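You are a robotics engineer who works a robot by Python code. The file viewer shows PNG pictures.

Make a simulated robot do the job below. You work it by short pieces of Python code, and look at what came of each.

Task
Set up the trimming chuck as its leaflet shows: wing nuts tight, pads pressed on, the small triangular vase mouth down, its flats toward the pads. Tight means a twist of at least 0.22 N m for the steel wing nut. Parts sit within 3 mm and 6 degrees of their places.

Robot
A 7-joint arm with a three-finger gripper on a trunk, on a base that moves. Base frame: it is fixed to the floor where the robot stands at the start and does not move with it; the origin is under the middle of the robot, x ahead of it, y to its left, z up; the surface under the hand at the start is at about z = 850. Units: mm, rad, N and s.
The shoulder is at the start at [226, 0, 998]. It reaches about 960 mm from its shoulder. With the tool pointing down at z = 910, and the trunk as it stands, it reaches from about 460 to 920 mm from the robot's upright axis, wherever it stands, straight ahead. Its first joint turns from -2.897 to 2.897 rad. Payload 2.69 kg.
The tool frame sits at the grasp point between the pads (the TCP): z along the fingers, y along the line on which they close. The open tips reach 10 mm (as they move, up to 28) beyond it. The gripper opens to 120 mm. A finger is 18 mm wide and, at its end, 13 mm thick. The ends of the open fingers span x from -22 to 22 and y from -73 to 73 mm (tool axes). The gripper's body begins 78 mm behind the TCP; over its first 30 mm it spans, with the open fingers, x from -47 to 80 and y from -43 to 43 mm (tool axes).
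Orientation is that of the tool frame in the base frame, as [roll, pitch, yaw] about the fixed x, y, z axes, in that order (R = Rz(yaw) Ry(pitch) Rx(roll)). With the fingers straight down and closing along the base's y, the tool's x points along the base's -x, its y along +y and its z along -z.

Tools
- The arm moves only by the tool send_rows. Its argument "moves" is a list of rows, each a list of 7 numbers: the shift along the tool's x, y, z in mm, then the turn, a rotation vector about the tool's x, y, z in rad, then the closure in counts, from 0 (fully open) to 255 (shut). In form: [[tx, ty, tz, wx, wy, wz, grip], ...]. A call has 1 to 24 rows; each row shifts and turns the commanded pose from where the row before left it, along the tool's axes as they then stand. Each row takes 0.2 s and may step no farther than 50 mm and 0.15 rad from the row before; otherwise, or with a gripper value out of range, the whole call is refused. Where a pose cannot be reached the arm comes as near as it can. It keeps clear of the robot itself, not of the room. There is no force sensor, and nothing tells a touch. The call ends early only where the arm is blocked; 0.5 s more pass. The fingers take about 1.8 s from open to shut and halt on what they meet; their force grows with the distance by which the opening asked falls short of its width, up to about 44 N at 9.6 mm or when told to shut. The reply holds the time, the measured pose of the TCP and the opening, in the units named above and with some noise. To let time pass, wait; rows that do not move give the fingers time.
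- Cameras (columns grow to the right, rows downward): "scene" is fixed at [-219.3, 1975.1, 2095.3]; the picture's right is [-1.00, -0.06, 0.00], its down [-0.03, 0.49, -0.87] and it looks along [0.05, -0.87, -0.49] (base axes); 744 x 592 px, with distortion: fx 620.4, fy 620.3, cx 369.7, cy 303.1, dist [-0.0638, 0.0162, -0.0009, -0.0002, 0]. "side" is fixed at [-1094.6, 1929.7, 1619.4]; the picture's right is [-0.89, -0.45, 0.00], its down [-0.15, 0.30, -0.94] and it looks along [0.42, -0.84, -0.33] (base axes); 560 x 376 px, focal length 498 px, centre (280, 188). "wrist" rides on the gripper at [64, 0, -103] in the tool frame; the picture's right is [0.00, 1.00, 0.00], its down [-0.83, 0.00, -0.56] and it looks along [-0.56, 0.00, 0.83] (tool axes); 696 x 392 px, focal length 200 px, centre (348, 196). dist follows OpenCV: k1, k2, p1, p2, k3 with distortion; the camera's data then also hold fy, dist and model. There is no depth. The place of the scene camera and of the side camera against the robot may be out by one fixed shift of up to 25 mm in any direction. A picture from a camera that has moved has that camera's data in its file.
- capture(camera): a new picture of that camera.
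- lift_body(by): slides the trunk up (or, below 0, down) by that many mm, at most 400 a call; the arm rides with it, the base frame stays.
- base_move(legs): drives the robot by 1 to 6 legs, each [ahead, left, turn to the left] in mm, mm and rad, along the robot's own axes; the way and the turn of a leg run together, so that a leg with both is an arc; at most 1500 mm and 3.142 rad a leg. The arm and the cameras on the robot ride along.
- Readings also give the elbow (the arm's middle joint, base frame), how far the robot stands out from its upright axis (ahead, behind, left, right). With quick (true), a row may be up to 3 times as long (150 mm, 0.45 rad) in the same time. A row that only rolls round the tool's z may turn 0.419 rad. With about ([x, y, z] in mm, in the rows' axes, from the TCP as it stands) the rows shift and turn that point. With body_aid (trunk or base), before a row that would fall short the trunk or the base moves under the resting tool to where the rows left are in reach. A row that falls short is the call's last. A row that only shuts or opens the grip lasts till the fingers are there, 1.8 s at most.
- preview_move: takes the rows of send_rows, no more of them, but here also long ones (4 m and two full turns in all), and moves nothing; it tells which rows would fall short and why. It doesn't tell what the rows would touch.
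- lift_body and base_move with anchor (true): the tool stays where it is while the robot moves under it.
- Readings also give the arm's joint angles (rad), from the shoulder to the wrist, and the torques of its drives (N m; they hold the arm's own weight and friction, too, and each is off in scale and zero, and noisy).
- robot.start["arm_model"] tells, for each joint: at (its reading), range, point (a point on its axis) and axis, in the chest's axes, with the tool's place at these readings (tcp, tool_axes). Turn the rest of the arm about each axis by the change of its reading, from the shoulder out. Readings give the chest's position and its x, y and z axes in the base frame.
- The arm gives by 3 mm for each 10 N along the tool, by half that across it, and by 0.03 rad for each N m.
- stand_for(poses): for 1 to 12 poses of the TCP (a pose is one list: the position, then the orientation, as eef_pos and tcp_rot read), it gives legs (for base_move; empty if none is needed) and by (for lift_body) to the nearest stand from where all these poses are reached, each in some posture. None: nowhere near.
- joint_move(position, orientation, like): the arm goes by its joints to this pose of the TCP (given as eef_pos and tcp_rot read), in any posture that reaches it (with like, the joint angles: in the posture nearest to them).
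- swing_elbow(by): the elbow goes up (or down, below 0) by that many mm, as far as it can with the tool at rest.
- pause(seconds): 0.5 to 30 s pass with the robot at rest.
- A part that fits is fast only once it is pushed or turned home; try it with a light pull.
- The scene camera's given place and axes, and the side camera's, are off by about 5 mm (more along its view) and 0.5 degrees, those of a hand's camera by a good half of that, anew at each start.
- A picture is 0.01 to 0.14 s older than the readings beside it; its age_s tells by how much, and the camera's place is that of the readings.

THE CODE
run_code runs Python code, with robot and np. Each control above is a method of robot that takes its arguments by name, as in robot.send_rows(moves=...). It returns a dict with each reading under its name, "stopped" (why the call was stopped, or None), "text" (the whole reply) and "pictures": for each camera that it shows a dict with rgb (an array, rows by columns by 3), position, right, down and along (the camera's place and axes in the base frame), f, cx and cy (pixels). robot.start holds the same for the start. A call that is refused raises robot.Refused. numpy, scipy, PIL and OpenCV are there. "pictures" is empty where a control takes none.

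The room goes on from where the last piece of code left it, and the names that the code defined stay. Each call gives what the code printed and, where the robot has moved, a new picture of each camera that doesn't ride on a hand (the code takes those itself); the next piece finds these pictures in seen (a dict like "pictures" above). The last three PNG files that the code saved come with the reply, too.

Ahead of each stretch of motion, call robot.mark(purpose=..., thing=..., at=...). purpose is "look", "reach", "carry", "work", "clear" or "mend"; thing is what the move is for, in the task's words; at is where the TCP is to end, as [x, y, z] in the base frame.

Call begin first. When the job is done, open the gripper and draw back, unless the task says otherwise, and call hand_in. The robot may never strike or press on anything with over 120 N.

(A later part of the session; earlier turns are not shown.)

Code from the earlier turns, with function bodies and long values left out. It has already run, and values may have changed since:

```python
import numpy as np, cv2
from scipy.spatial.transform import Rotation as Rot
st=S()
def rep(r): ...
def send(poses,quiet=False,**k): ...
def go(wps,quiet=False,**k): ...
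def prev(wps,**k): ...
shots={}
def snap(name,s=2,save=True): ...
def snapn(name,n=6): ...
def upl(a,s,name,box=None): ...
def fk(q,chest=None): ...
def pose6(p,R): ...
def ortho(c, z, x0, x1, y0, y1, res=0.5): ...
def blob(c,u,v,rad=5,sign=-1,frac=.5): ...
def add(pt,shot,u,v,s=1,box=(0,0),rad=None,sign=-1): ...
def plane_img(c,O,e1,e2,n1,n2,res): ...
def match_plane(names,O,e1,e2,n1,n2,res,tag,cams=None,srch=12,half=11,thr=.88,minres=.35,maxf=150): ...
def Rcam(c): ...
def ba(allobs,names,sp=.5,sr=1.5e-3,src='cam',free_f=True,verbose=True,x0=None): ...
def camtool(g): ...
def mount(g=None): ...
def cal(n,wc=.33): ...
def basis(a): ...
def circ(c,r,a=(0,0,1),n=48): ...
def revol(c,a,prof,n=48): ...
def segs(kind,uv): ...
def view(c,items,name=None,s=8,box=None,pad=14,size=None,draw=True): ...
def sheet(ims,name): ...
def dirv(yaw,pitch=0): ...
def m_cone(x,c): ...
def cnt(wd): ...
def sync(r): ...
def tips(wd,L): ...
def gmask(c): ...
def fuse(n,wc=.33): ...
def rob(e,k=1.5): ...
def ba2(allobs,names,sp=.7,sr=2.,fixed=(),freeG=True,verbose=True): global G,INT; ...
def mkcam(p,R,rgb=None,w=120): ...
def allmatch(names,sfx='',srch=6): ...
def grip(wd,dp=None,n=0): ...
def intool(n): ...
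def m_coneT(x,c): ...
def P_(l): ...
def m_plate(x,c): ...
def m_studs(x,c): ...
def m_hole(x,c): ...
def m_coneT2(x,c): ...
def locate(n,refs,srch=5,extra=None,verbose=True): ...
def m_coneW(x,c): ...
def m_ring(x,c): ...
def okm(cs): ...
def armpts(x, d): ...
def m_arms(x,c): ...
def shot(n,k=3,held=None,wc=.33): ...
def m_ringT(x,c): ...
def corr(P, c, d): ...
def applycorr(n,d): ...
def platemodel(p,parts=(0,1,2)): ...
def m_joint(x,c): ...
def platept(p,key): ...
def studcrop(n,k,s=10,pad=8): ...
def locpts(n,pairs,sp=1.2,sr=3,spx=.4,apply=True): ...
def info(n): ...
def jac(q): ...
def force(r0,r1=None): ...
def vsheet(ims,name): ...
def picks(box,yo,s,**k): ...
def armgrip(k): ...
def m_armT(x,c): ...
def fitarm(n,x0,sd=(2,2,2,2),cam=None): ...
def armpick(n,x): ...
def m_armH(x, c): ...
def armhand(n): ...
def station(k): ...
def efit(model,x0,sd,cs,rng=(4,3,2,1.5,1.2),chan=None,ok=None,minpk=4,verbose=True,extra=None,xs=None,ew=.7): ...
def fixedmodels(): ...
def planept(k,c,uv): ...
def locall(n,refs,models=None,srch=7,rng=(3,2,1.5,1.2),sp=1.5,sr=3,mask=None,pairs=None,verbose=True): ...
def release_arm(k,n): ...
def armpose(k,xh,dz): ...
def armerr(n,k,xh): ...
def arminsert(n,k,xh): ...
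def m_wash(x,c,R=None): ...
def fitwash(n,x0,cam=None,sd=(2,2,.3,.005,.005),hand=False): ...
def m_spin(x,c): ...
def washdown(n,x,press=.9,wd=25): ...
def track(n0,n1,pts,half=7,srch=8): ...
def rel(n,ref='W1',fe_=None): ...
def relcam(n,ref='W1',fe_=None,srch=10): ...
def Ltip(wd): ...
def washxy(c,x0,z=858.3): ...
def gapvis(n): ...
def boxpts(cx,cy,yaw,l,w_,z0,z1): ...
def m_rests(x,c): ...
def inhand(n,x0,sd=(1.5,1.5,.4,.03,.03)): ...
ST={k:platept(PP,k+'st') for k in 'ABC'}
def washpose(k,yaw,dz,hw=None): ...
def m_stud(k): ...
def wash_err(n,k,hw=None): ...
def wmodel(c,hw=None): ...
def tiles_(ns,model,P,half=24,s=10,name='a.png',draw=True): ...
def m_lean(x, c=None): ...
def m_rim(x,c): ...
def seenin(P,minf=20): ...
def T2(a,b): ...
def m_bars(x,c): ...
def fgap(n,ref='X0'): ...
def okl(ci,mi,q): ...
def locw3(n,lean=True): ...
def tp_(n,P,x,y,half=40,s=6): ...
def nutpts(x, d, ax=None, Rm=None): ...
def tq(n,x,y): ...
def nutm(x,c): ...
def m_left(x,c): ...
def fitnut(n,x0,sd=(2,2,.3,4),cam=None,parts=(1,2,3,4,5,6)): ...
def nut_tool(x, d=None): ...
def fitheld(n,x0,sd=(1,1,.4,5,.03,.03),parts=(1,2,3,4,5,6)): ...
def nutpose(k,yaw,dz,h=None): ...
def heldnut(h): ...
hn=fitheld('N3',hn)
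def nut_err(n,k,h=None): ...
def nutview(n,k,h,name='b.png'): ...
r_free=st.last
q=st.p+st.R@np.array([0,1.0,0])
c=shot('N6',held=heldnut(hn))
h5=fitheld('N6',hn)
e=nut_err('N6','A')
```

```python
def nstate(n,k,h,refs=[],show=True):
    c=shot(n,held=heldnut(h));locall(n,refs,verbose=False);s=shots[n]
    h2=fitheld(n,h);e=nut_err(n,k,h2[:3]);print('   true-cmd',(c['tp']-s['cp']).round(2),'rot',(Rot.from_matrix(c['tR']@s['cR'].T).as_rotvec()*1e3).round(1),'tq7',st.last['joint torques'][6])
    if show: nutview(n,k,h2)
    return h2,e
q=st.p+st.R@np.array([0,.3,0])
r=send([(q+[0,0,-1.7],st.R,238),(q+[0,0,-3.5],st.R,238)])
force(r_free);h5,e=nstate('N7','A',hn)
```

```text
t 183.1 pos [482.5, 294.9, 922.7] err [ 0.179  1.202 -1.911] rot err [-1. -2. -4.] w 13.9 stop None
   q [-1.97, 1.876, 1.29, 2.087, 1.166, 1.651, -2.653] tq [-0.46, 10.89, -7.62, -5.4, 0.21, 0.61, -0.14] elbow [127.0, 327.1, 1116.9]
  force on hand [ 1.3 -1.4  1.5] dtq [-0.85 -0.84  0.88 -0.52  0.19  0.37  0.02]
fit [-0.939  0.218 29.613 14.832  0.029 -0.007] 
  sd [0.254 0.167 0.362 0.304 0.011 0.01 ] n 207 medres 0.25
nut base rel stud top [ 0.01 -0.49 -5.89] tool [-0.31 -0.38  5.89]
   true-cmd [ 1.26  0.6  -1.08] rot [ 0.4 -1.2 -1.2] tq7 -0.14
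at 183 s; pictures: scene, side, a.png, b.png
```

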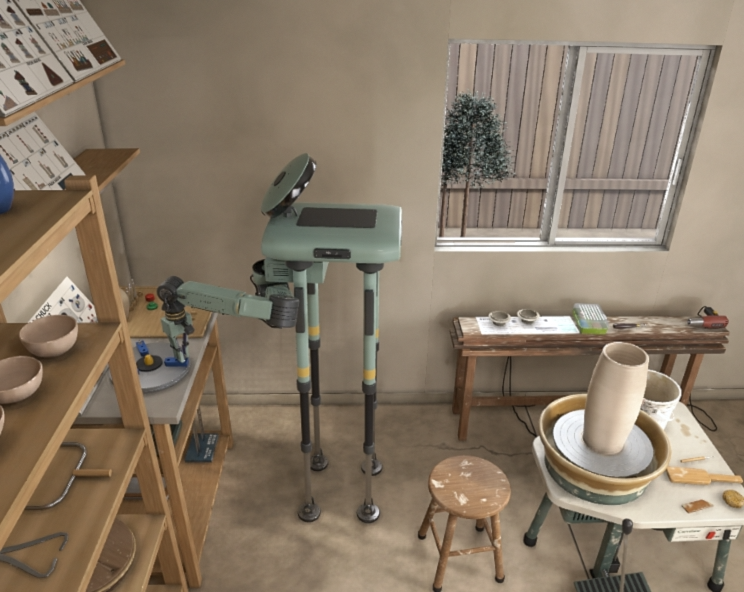

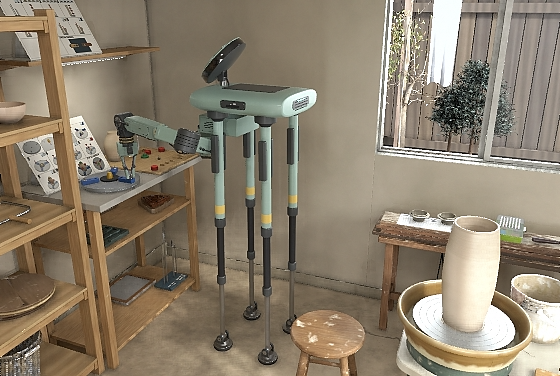

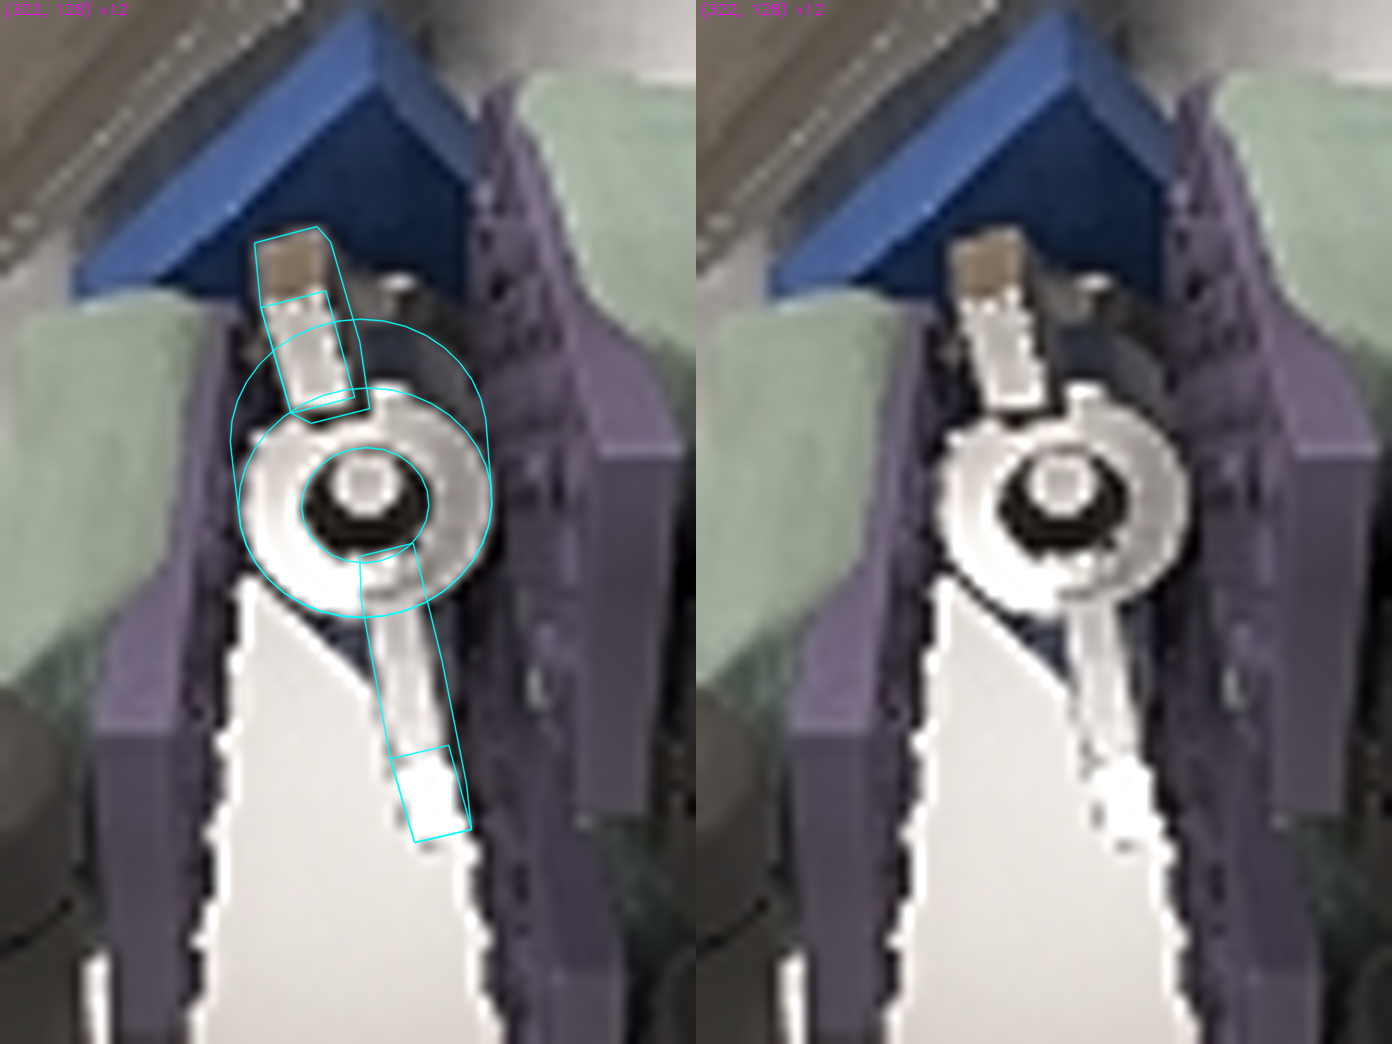

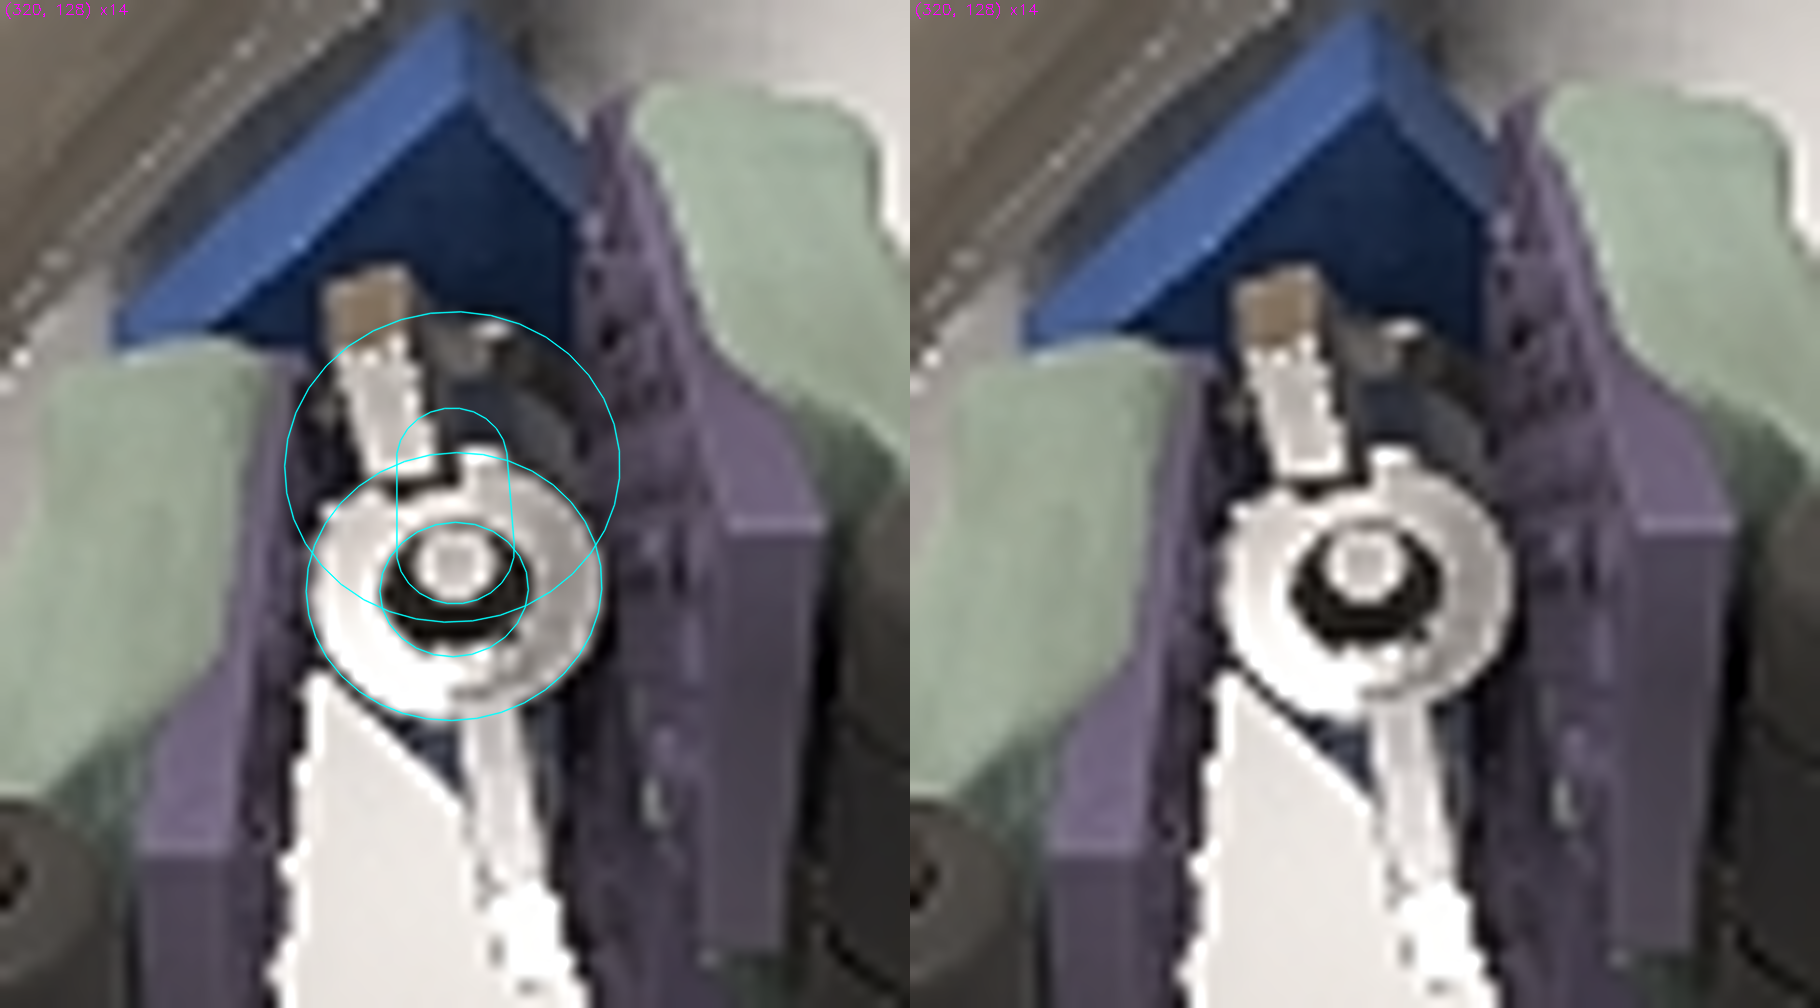

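```python
q=st.p+st.R@np.array([.2,.3,0])
r=send([(q+[0,0,-1.5],st.R,238),(q+[0,0,-3.0],st.R,238)])
force(r_free);h5,e=nstate('N8','A',hn)
```

```text
t 183.6 pos [482.5, 294.9, 922.7] err [0.152 0.843 1.089] rot err [-2. -4. -4.] w 13.9 stop None
   q [-1.969, 1.876, 1.292, 2.086, 1.166, 1.649, -2.651] tq [-1.09, 10.05, -6.14, -4.78, 0.73, 0.61, -0.1] elbow [127.0, 327.1, 1116.9]
  force on hand [ 1.1 -3.2  6.6] dtq [-1.48 -1.68  2.36  0.1   0.71  0.37  0.06]
fit [-0.976  0.205 29.667 14.811  0.024 -0.004] 
  sd [0.251 0.163 0.364 0.315 0.011 0.01 ] n 218 medres 0.26
nut base rel stud top [ 0.14 -0.85 -6.02] tool [-0.63 -0.58  6.02]
   true-cmd [ 1.37 -0.06  1.85] rot [-0.4 -0.3  0.7] tq7 -0.1
at 184 s; pictures: scene, side, a.png, b.png
```

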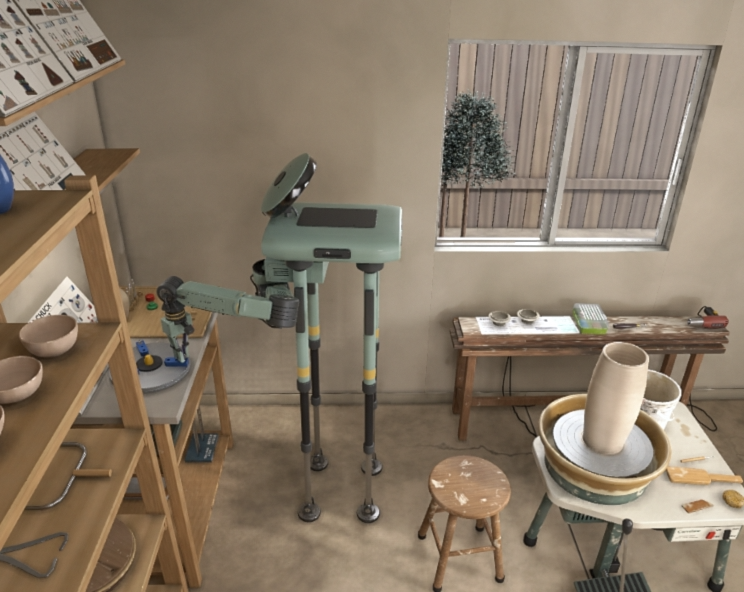

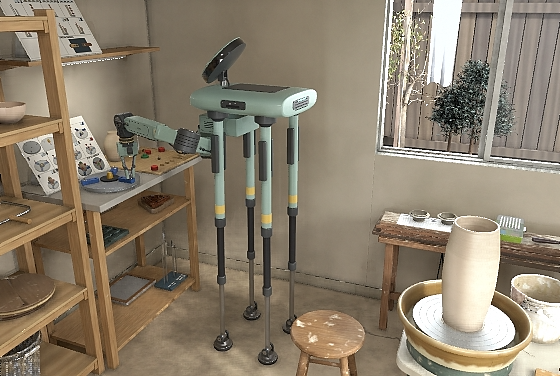

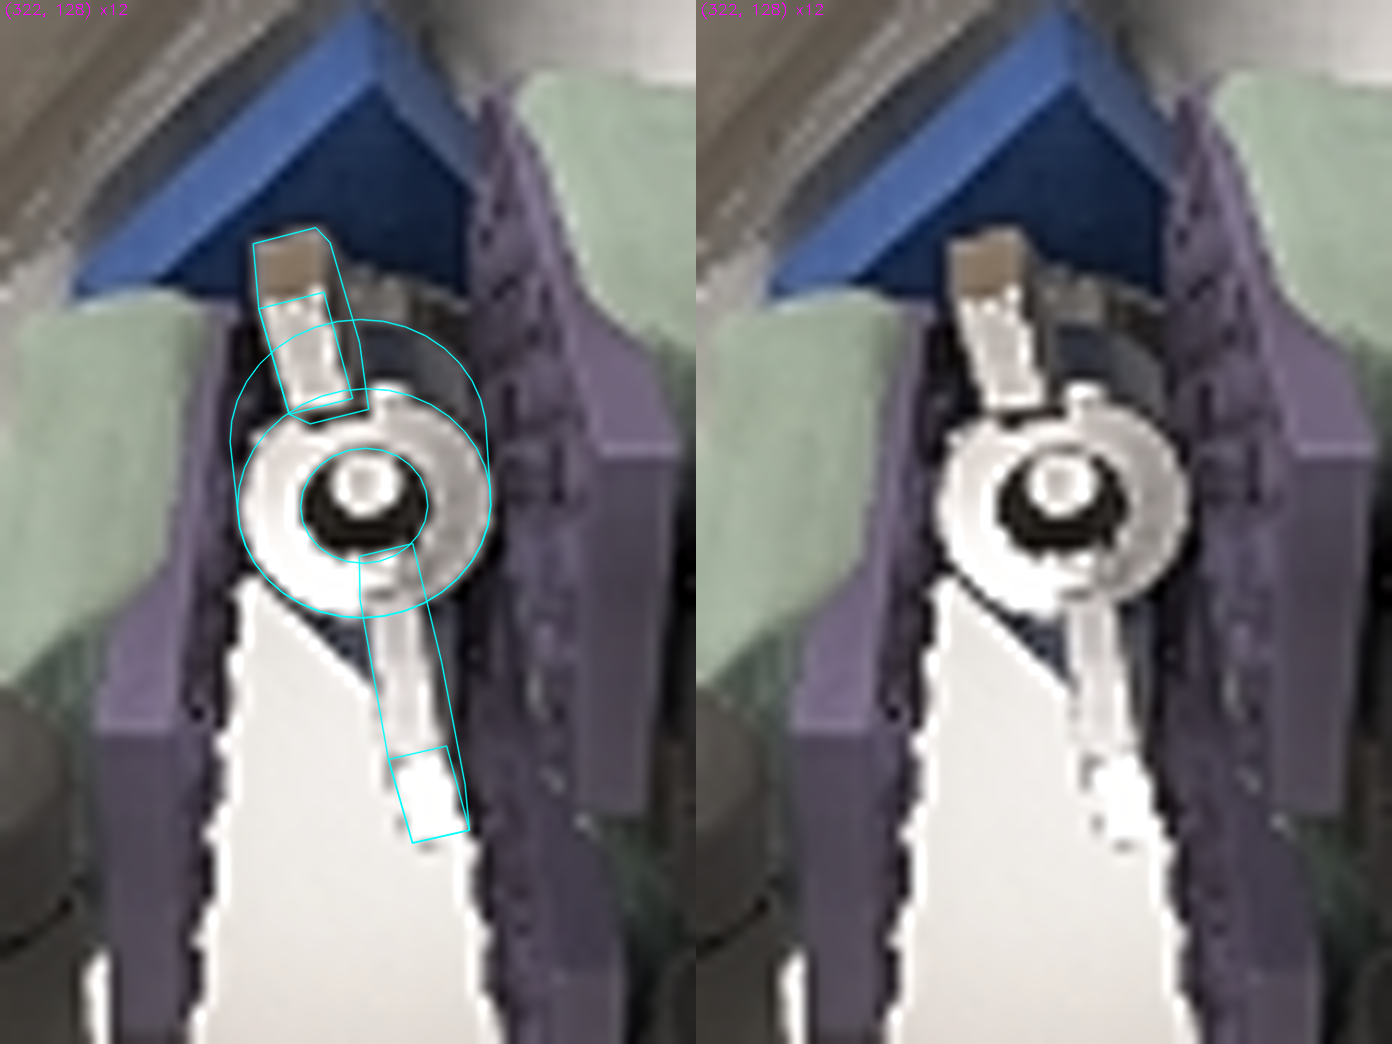

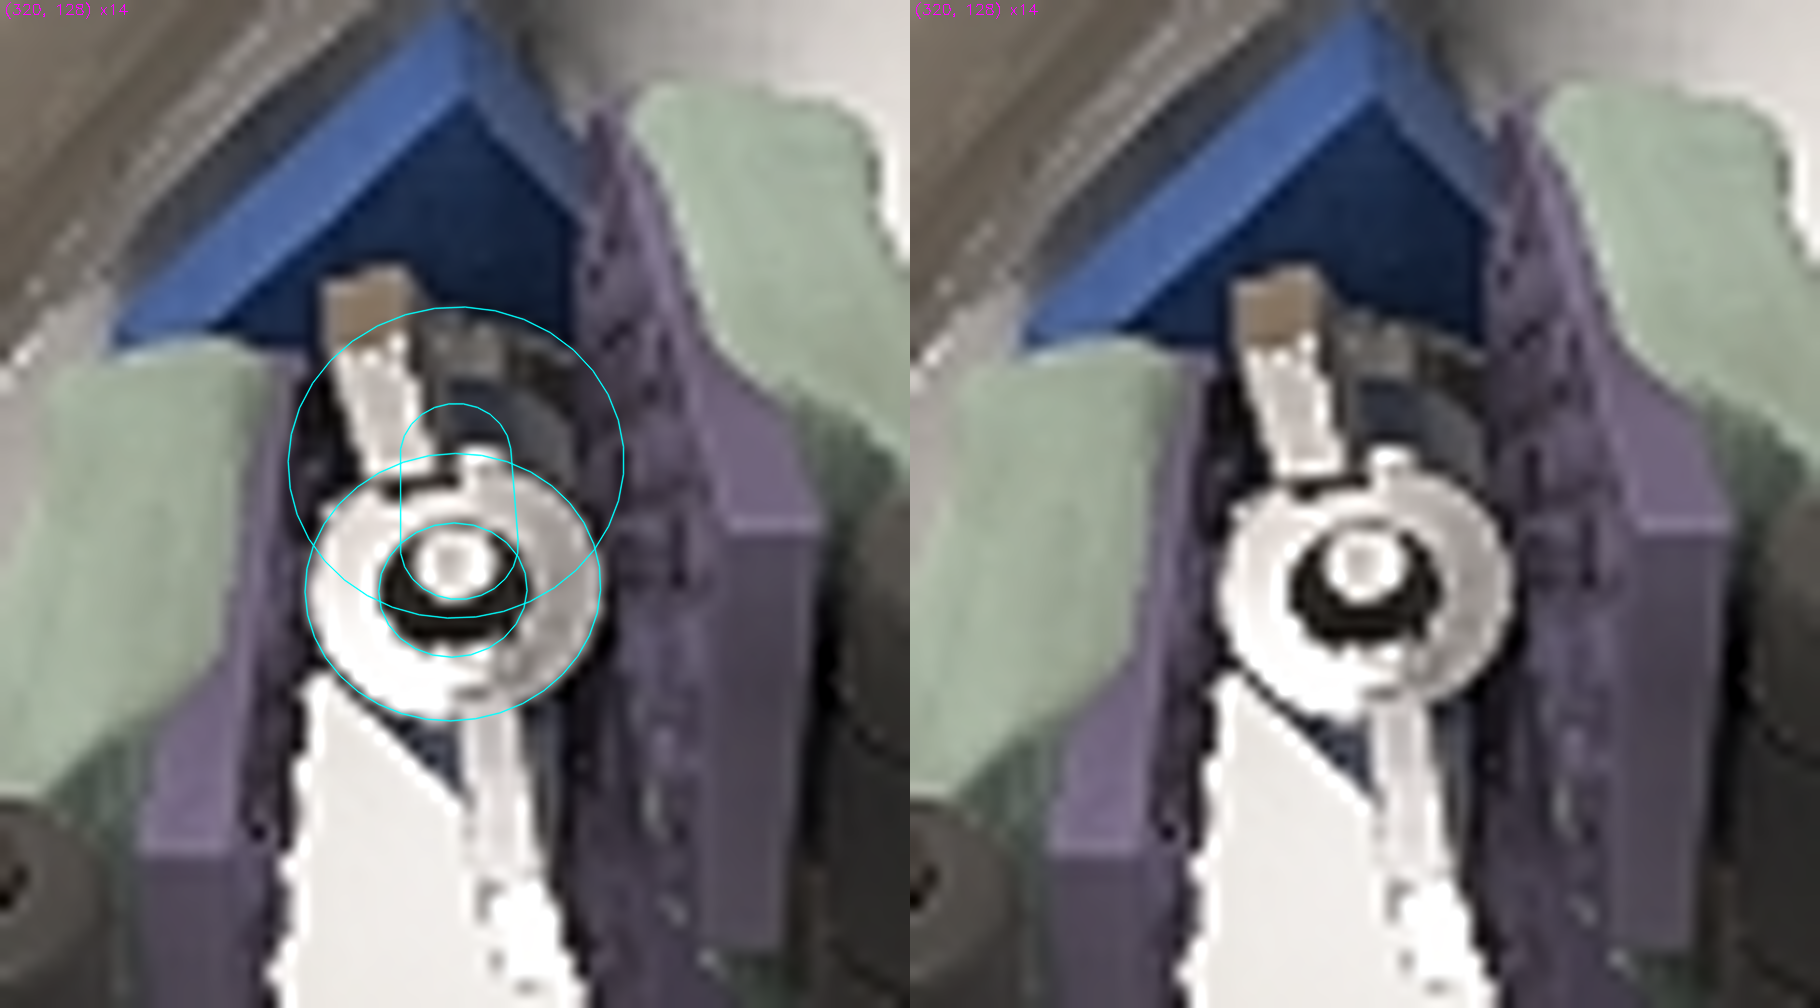

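```python
def twist(deg,hc=(0,0),dz=0,g=None,step=.40,pre=[],post=[],ease=True,quiet=False):
    # deg>0: clockwise from above; pure rolls about the nut's axis
    g=st.g if g is None else g;a=np.radians(deg);n=max(1,int(np.ceil(abs(a)/step+(1 if ease and abs(a)>step else 0)-1e-9)))
    wts=np.ones(n)
    if ease and n>=3: wts[0]=wts[-1]=.5
    wts/=wts.sum()
    rows=list(pre)+[[0,0,float(dz*w),0,0,float(a*w),int(g)] for w in wts]+list(post)
    ab=np.array([hc[0],hc[1],0.])
    for i in range(0,len(rows),24):
        ch=rows[i:i+24]
        r=robot.send_rows(moves=ch,about=[float(v) for v in ab])
        for w in ch:
            pc=st.p+st.R@ab+st.R@np.array(w[:3]);st.R=st.R@Rot.from_rotvec(w[3:6]).as_matrix();st.p=pc-st.R@ab;st.g=w[6]
        st.last=r
        if r['stopped']: print('STOPPED',r['text']);break
    if not quiet: rep(r)
    return r
def yawnow():
    v=-st.R[:,0];return np.degrees(np.arctan2(v[1],v[0]))%360
robot.mark(purpose='work',thing='wing nut',at=[float(v) for v in st.p])
d=st.R.T@np.array([-.3,-.5,.8])
try:
    r=twist(150,(-1.0,.25),pre=[[*map(float,d),0,0,0,238]])
except robot.Refused as ex:
    print('refused',ex)
print(yawnow())
force(r_free);h5,e=nstate('N9','A',hn)
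```

```text
t 185.8 pos [483.3, 295.6, 923.0] err [-0.715  2.353  0.589] rot err [ 6.  0. -5.] w 13.9 stop None
   q [-1.943, 1.808, 1.255, 2.086, 1.208, 1.719, -0.063] tq [1.33, 11.42, -7.65, -3.77, -0.39, 0.37, -0.15] elbow [132.6, 337.1, 1092.5]
172.0
  force on hand [0.7 1.9 2.5] dtq [ 0.94 -0.31  0.85  1.11 -0.41  0.13  0.01]
fit [-1.132  0.089 29.666 15.973  0.024 -0.014] 
  sd [0.26  0.147 0.361 0.303 0.01  0.011] n 220 medres 0.26
nut base rel stud top [-0.61  0.58 -6.73] tool [-0.69 -0.46  6.73]
   true-cmd [0.94 1.54 0.33] rot [ 4.  -1.6  2.8] tq7 -0.15
at 186 s; pictures: scene, side, a.png, b.png
```

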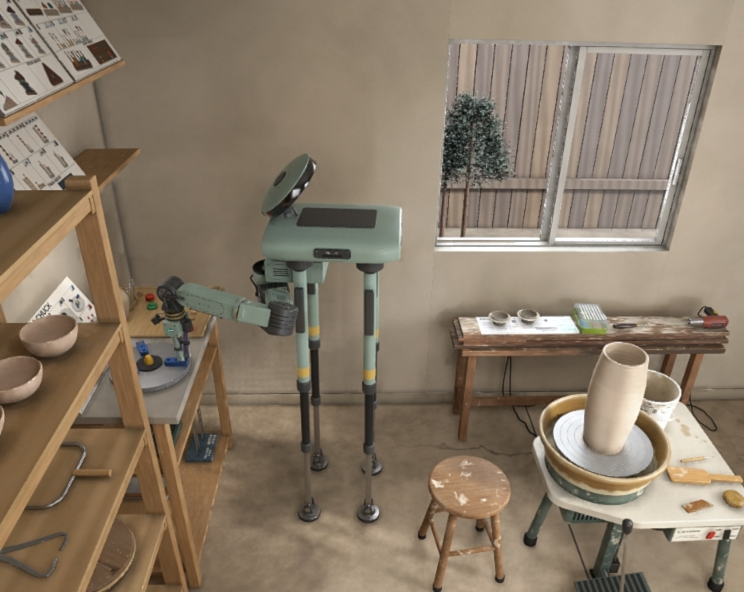

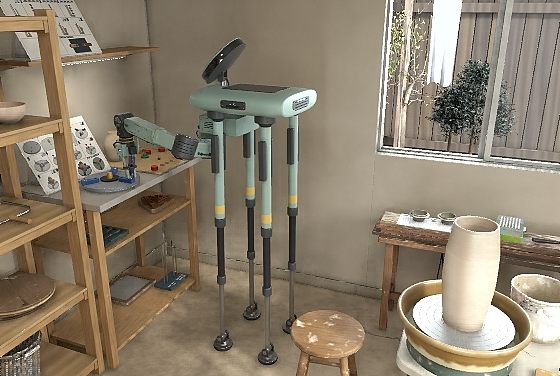

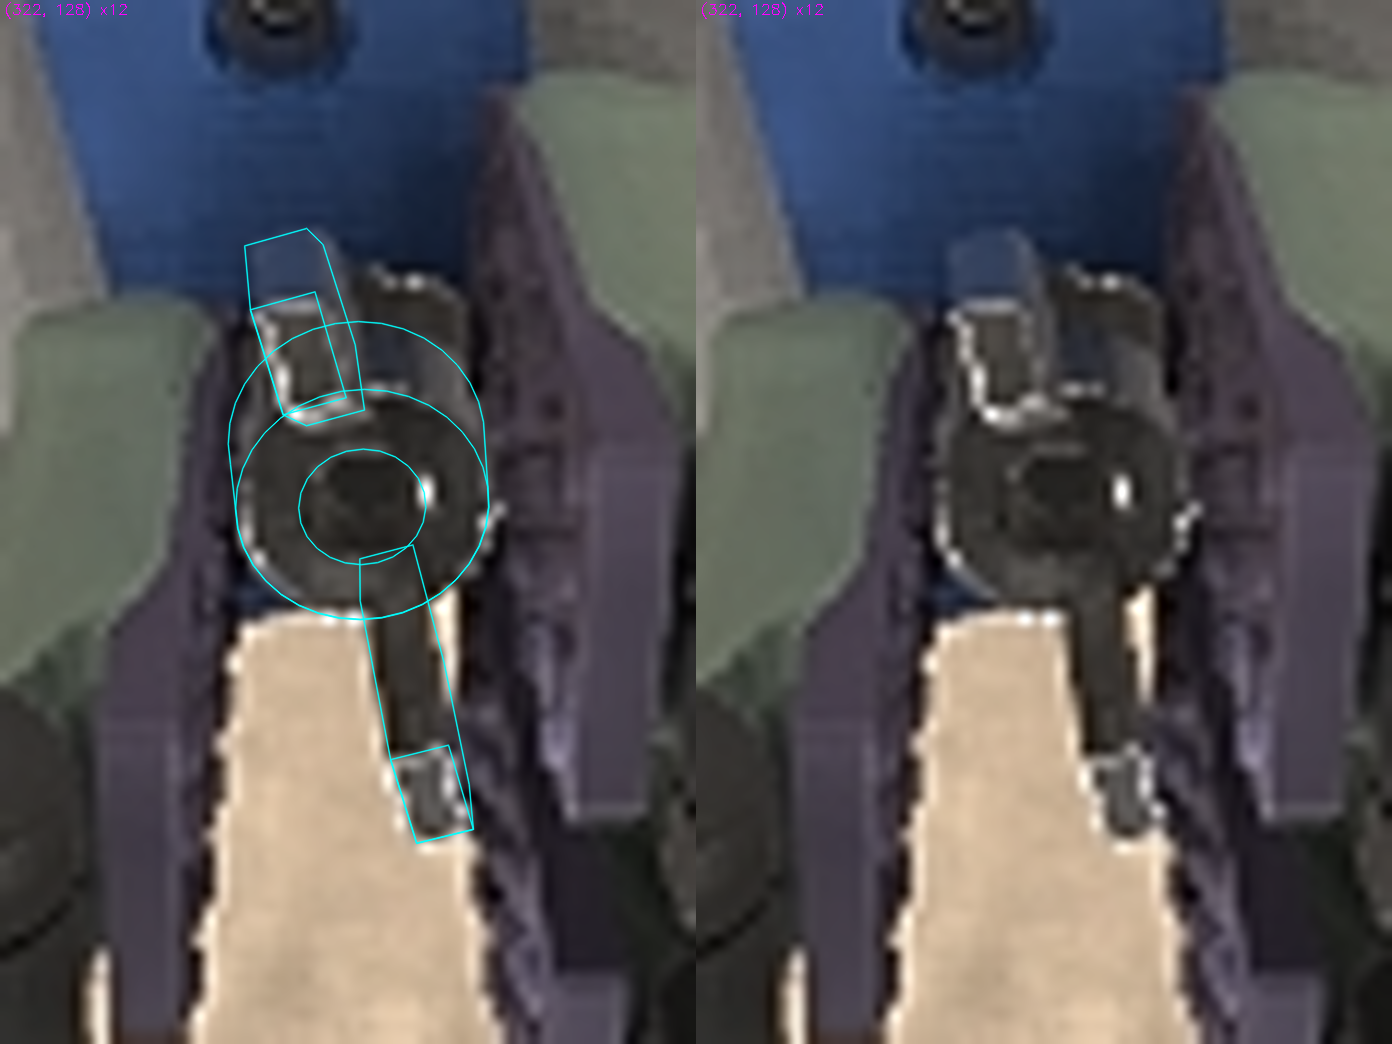

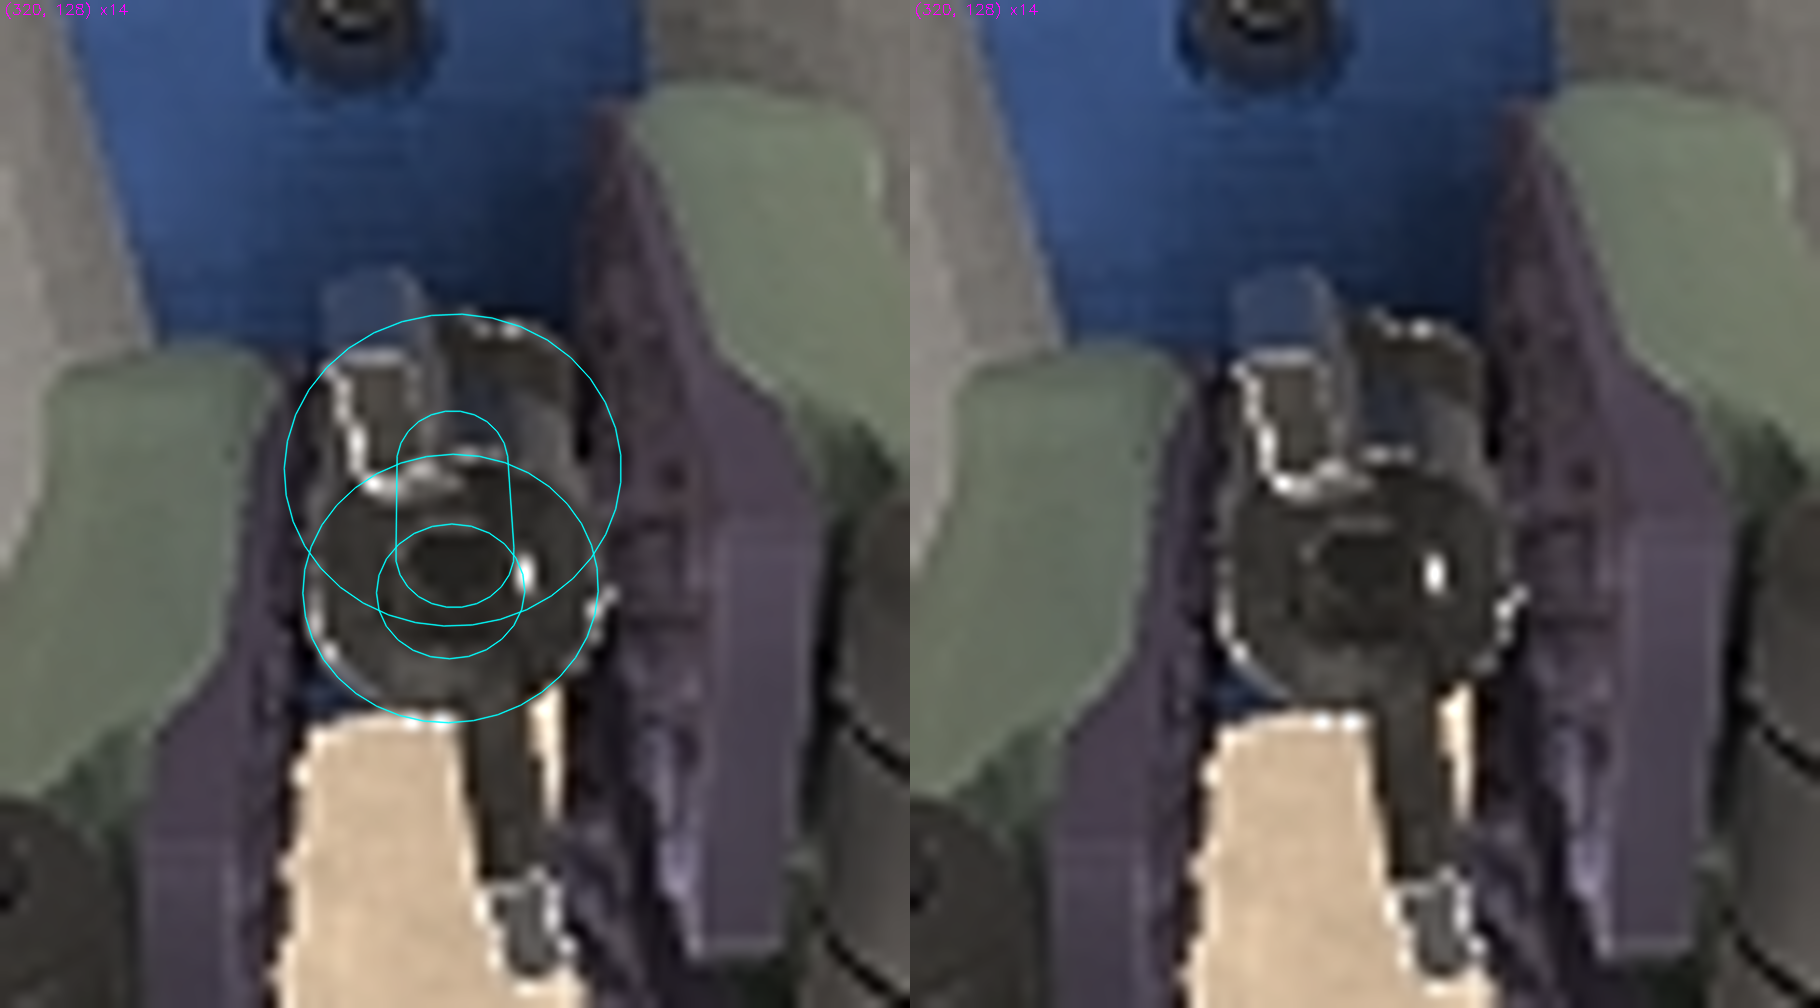

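```python
r=twist(155,(-1.1,.15))
print(yawnow())
force(r_free);h5,e=nstate('N10','A',hn);print(r['text'])
```

```text
t 187.7 pos [484.0, 295.9, 923.2] err [2.103 3.114 0.789] rot err [-0. -5. -8.] w 13.9 stop None
   q [-1.925, 1.744, 1.213, 2.087, 1.239, 1.782, 2.621] tq [-0.63, 11.86, -6.53, -3.46, -0.29, 1.98, -0.05] elbow [137.5, 340.7, 1071.8]
17.000000000000032
  force on hand [7.3 0.2 3.5] dtq [-1.02  0.13  1.97  1.42 -0.31  1.74  0.11]
fit [-1.09   0.47  29.578 15.286  0.008 -0.005] 
  sd [0.251 0.137 0.359 0.302 0.009 0.01 ] n 214 medres 0.21
nut base rel stud top [ 0.59  0.24 -7.42] tool [-0.61  0.06  7.42]
   true-cmd [ 2.16  1.07 -0.45] rot [ 0.5 -3.6 -4.1] tq7 -0.05
clock: 187.7
eef_pos: [484.0, 295.9, 923.2]
tcp_rot: [-3.14, 0.005, -2.853]
gripper_width: 13.9
joint angles: [-1.925, 1.744, 1.213, 2.087, 1.239, 1.782, 2.621]
joint torques: [-0.63, 11.86, -6.53, -3.46, -0.29, 1.98, -0.05]
elbow: [137.5, 340.7, 1071.8]
joints allow a turn about the tool's z of: [0.349, -1.396]
trunk travel left (down, up): [-575.0, 38.0]
robot x, y, heading: [-1.7, 0.5, 0.001]
stands out: [533.0, 306.0, 409.0, 306.0]
chest position: [126.4, -0.7, 994.6]
chest axes: [[1.0, -0.0001, -0.0002], [0.0001, 1.0, 0.0], [0.0002, 0.0, 1.0]]
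at 188 s; pictures: scene, side, a.png, b.png
```

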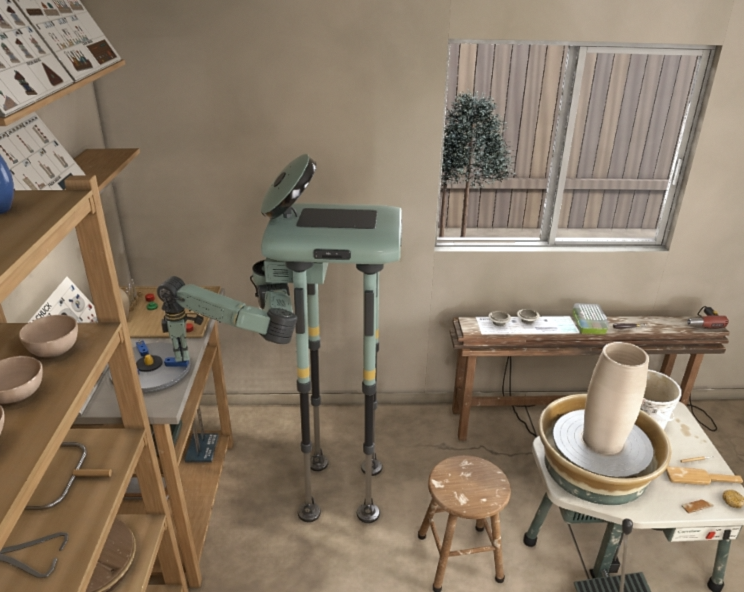

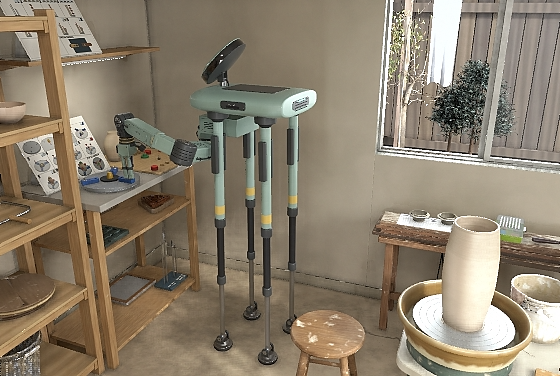

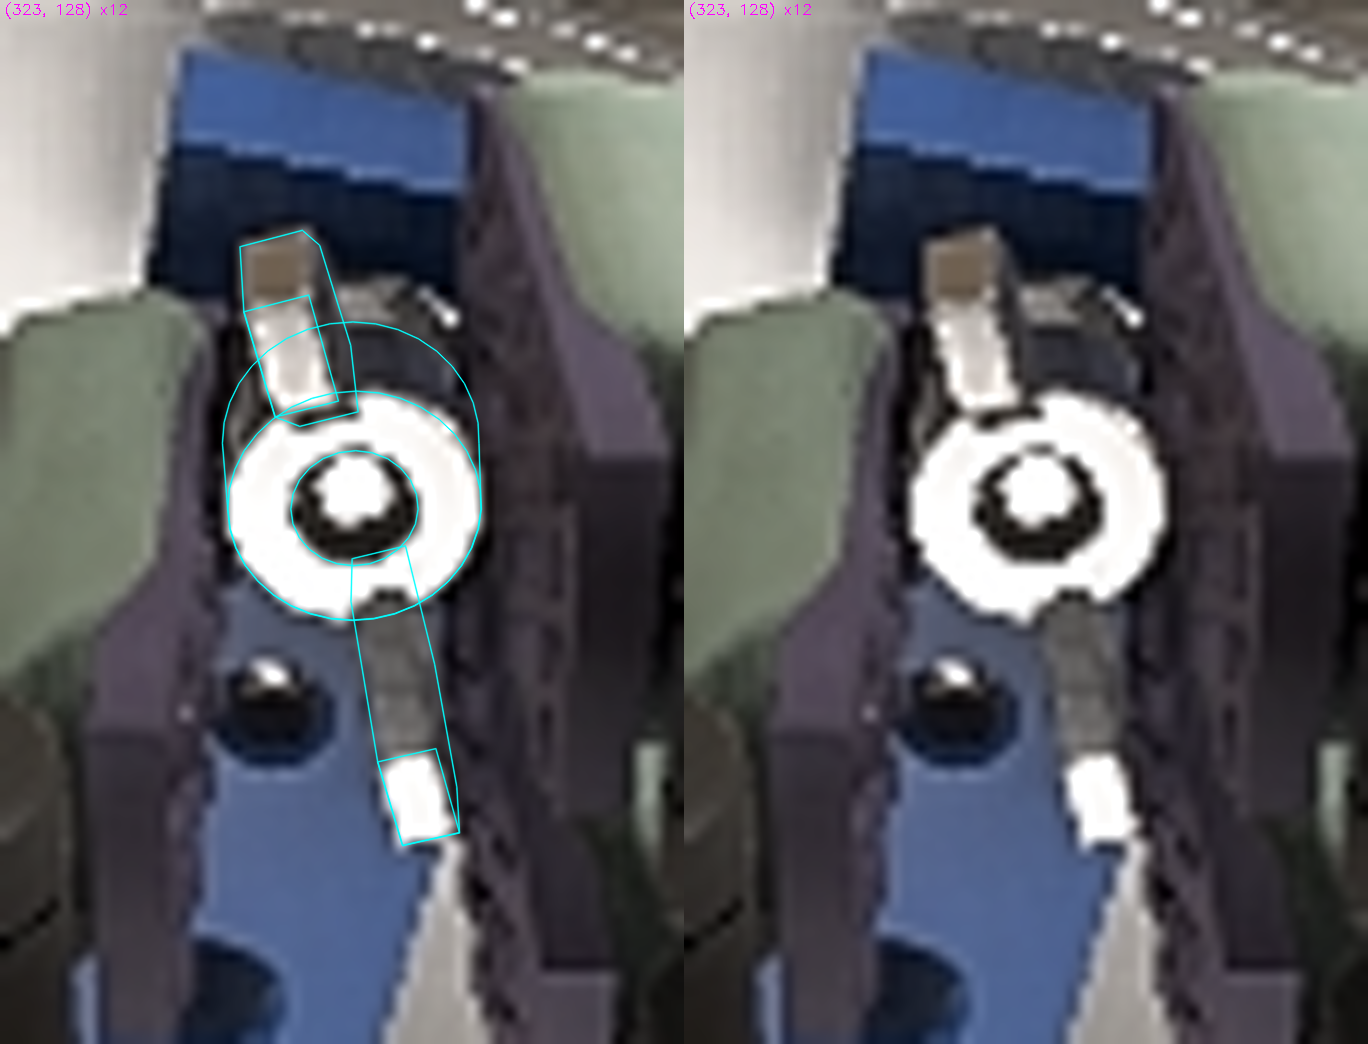

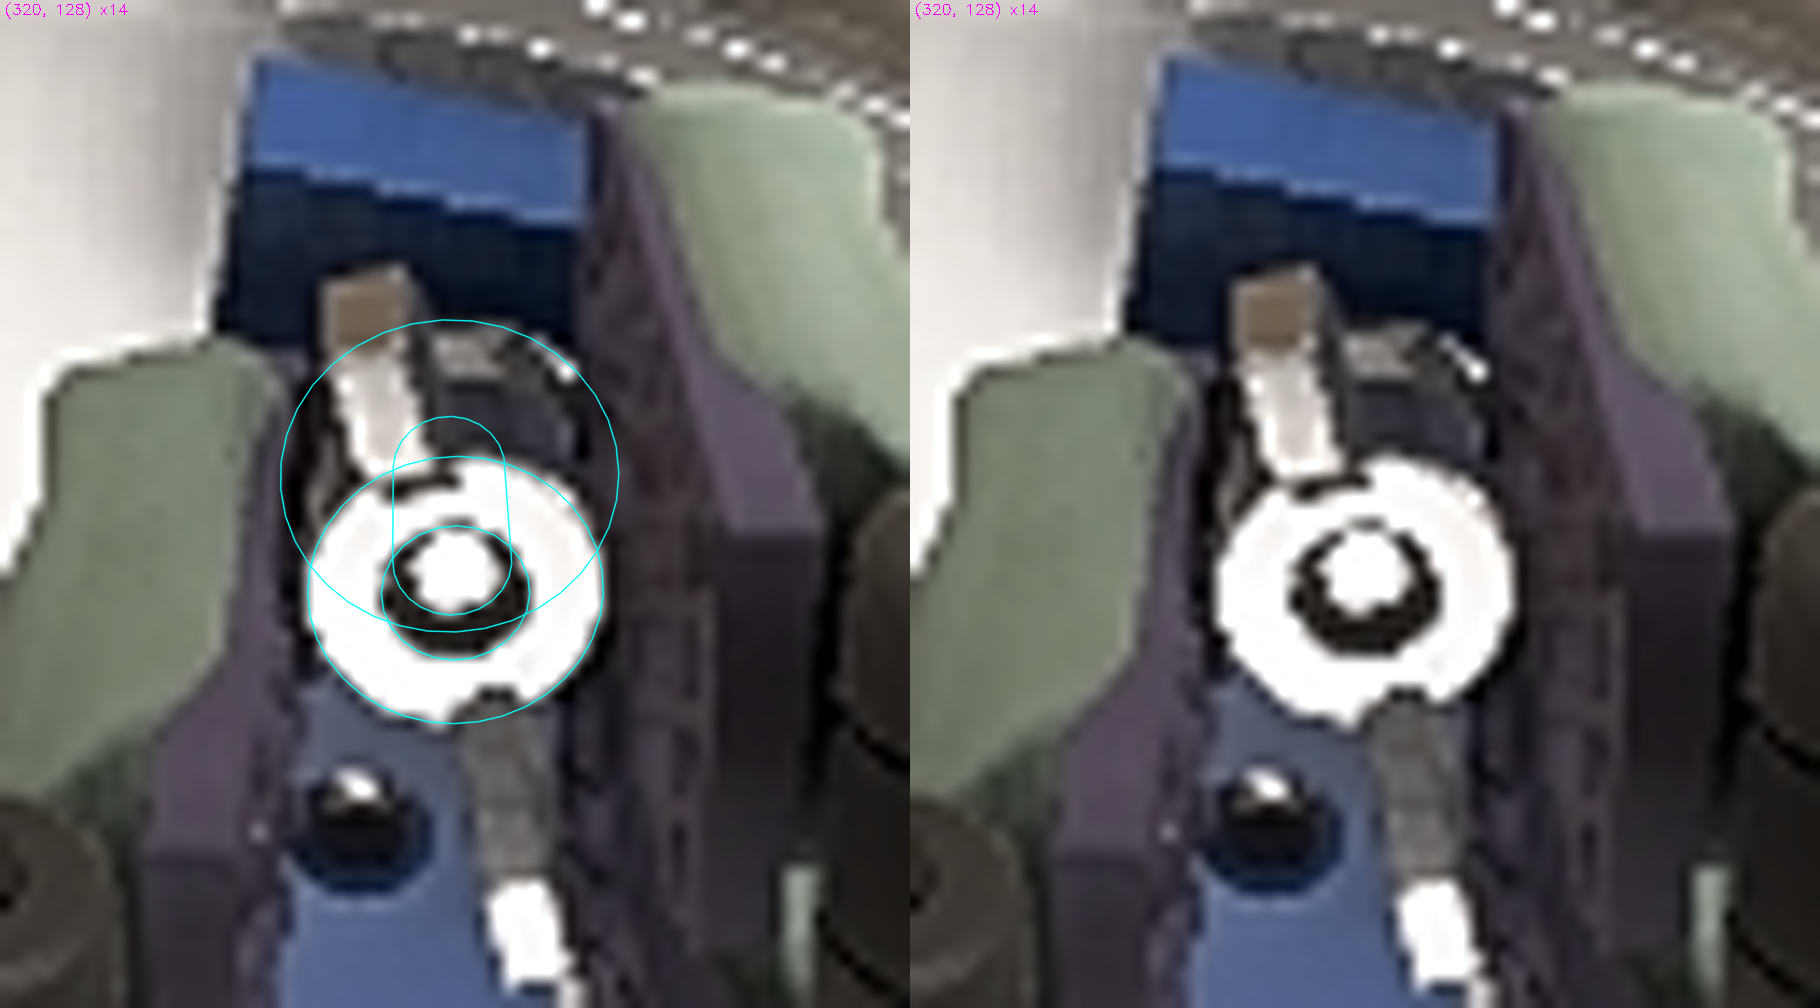

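```python
TOT=305
def regrip(k,zbase,offs,back=330,lastfwd=0,hc=(-1.1,.3),gopen=cnt(48),zt=30.0):
    g0=st.g
    if lastfwd: 
        pre=[[0,0,0,0,0,float(np.radians(lastfwd)),g0]]
    else: pre=[]
    R1=st.R@Rot.from_rotvec([0,0,np.radians(lastfwd)]).as_matrix();p1=st.p+st.R@np.r_[hc,0]-R1@np.r_[hc,0]
    goal=np.r_[ST[k][:2],zbase+zt]-offs     # commanded place of the nut's axis
    d=R1.T@(goal-(p1+R1@np.r_[hc,0]))
    pre+=[[0,0,float(d[2]),0,0,0,g0],[float(d[0]),float(d[1]),0,0,0,0,gopen]] if abs(d[2])>1.5 else [[*map(float,d),0,0,0,gopen]]
    pre+=[[0,0,0,0,0,0,gopen]]
    return twist(-back,hc,g=gopen,pre=pre,step=.415)
robot.mark(purpose='work',thing='wing nut',at=[float(v) for v in st.p])
r=regrip('A',ST['A'][2]-7.45,np.array([2.0,1.6,-2.0]),lastfwd=9);TOT+=9
print(yawnow());r_free=st.last
c=shot('N11');locall('N11',[])
x=fitnut('N11',[*ST['A'][:2],ST['A'][2]-7.45,yawnow()+45],sd=(.5,.5,1,4))
print('depth',x[2]-ST['A'][2],'lag',x[3]-yawnow())
```

```text
t 192.6 pos [481.0, 295.1, 924.3] err [-0.347  2.172 -0.056] rot err [ 1. -2. -2.] w 48.0 stop None
   q [-1.986, 1.918, 1.312, 2.094, 1.145, 1.611, -2.918] tq [0.84, 11.78, -8.45, -5.92, -0.06, 0.3, -0.13] elbow [122.1, 320.8, 1129.7]
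338.00000000000006
matches 0 pts-only d [0. 0. 0. 0. 0. 0.] joint d [ 0.48 -0.56 -1.07  3.52  1.39  0.82] med None
N11 tp [481.63 293.96 923.06] vs cmd [ 0.28  1.03 -1.3 ] [ 4.5  1.9 -0.8] vs tcp [ 0.6 -1.1 -1.2] vs cam [ 0.5 -1.5 -0.7]
fit [484.744 294.277 892.957 382.61 ] 
  sd [0.226 0.091 0.462 0.258] n 247 medres 0.16
nut in tool [-2.87  1.36 30.09]
depth -6.848775072067724 lag 44.60994081987411
at 193 s; pictures: scene, side, b.png
```

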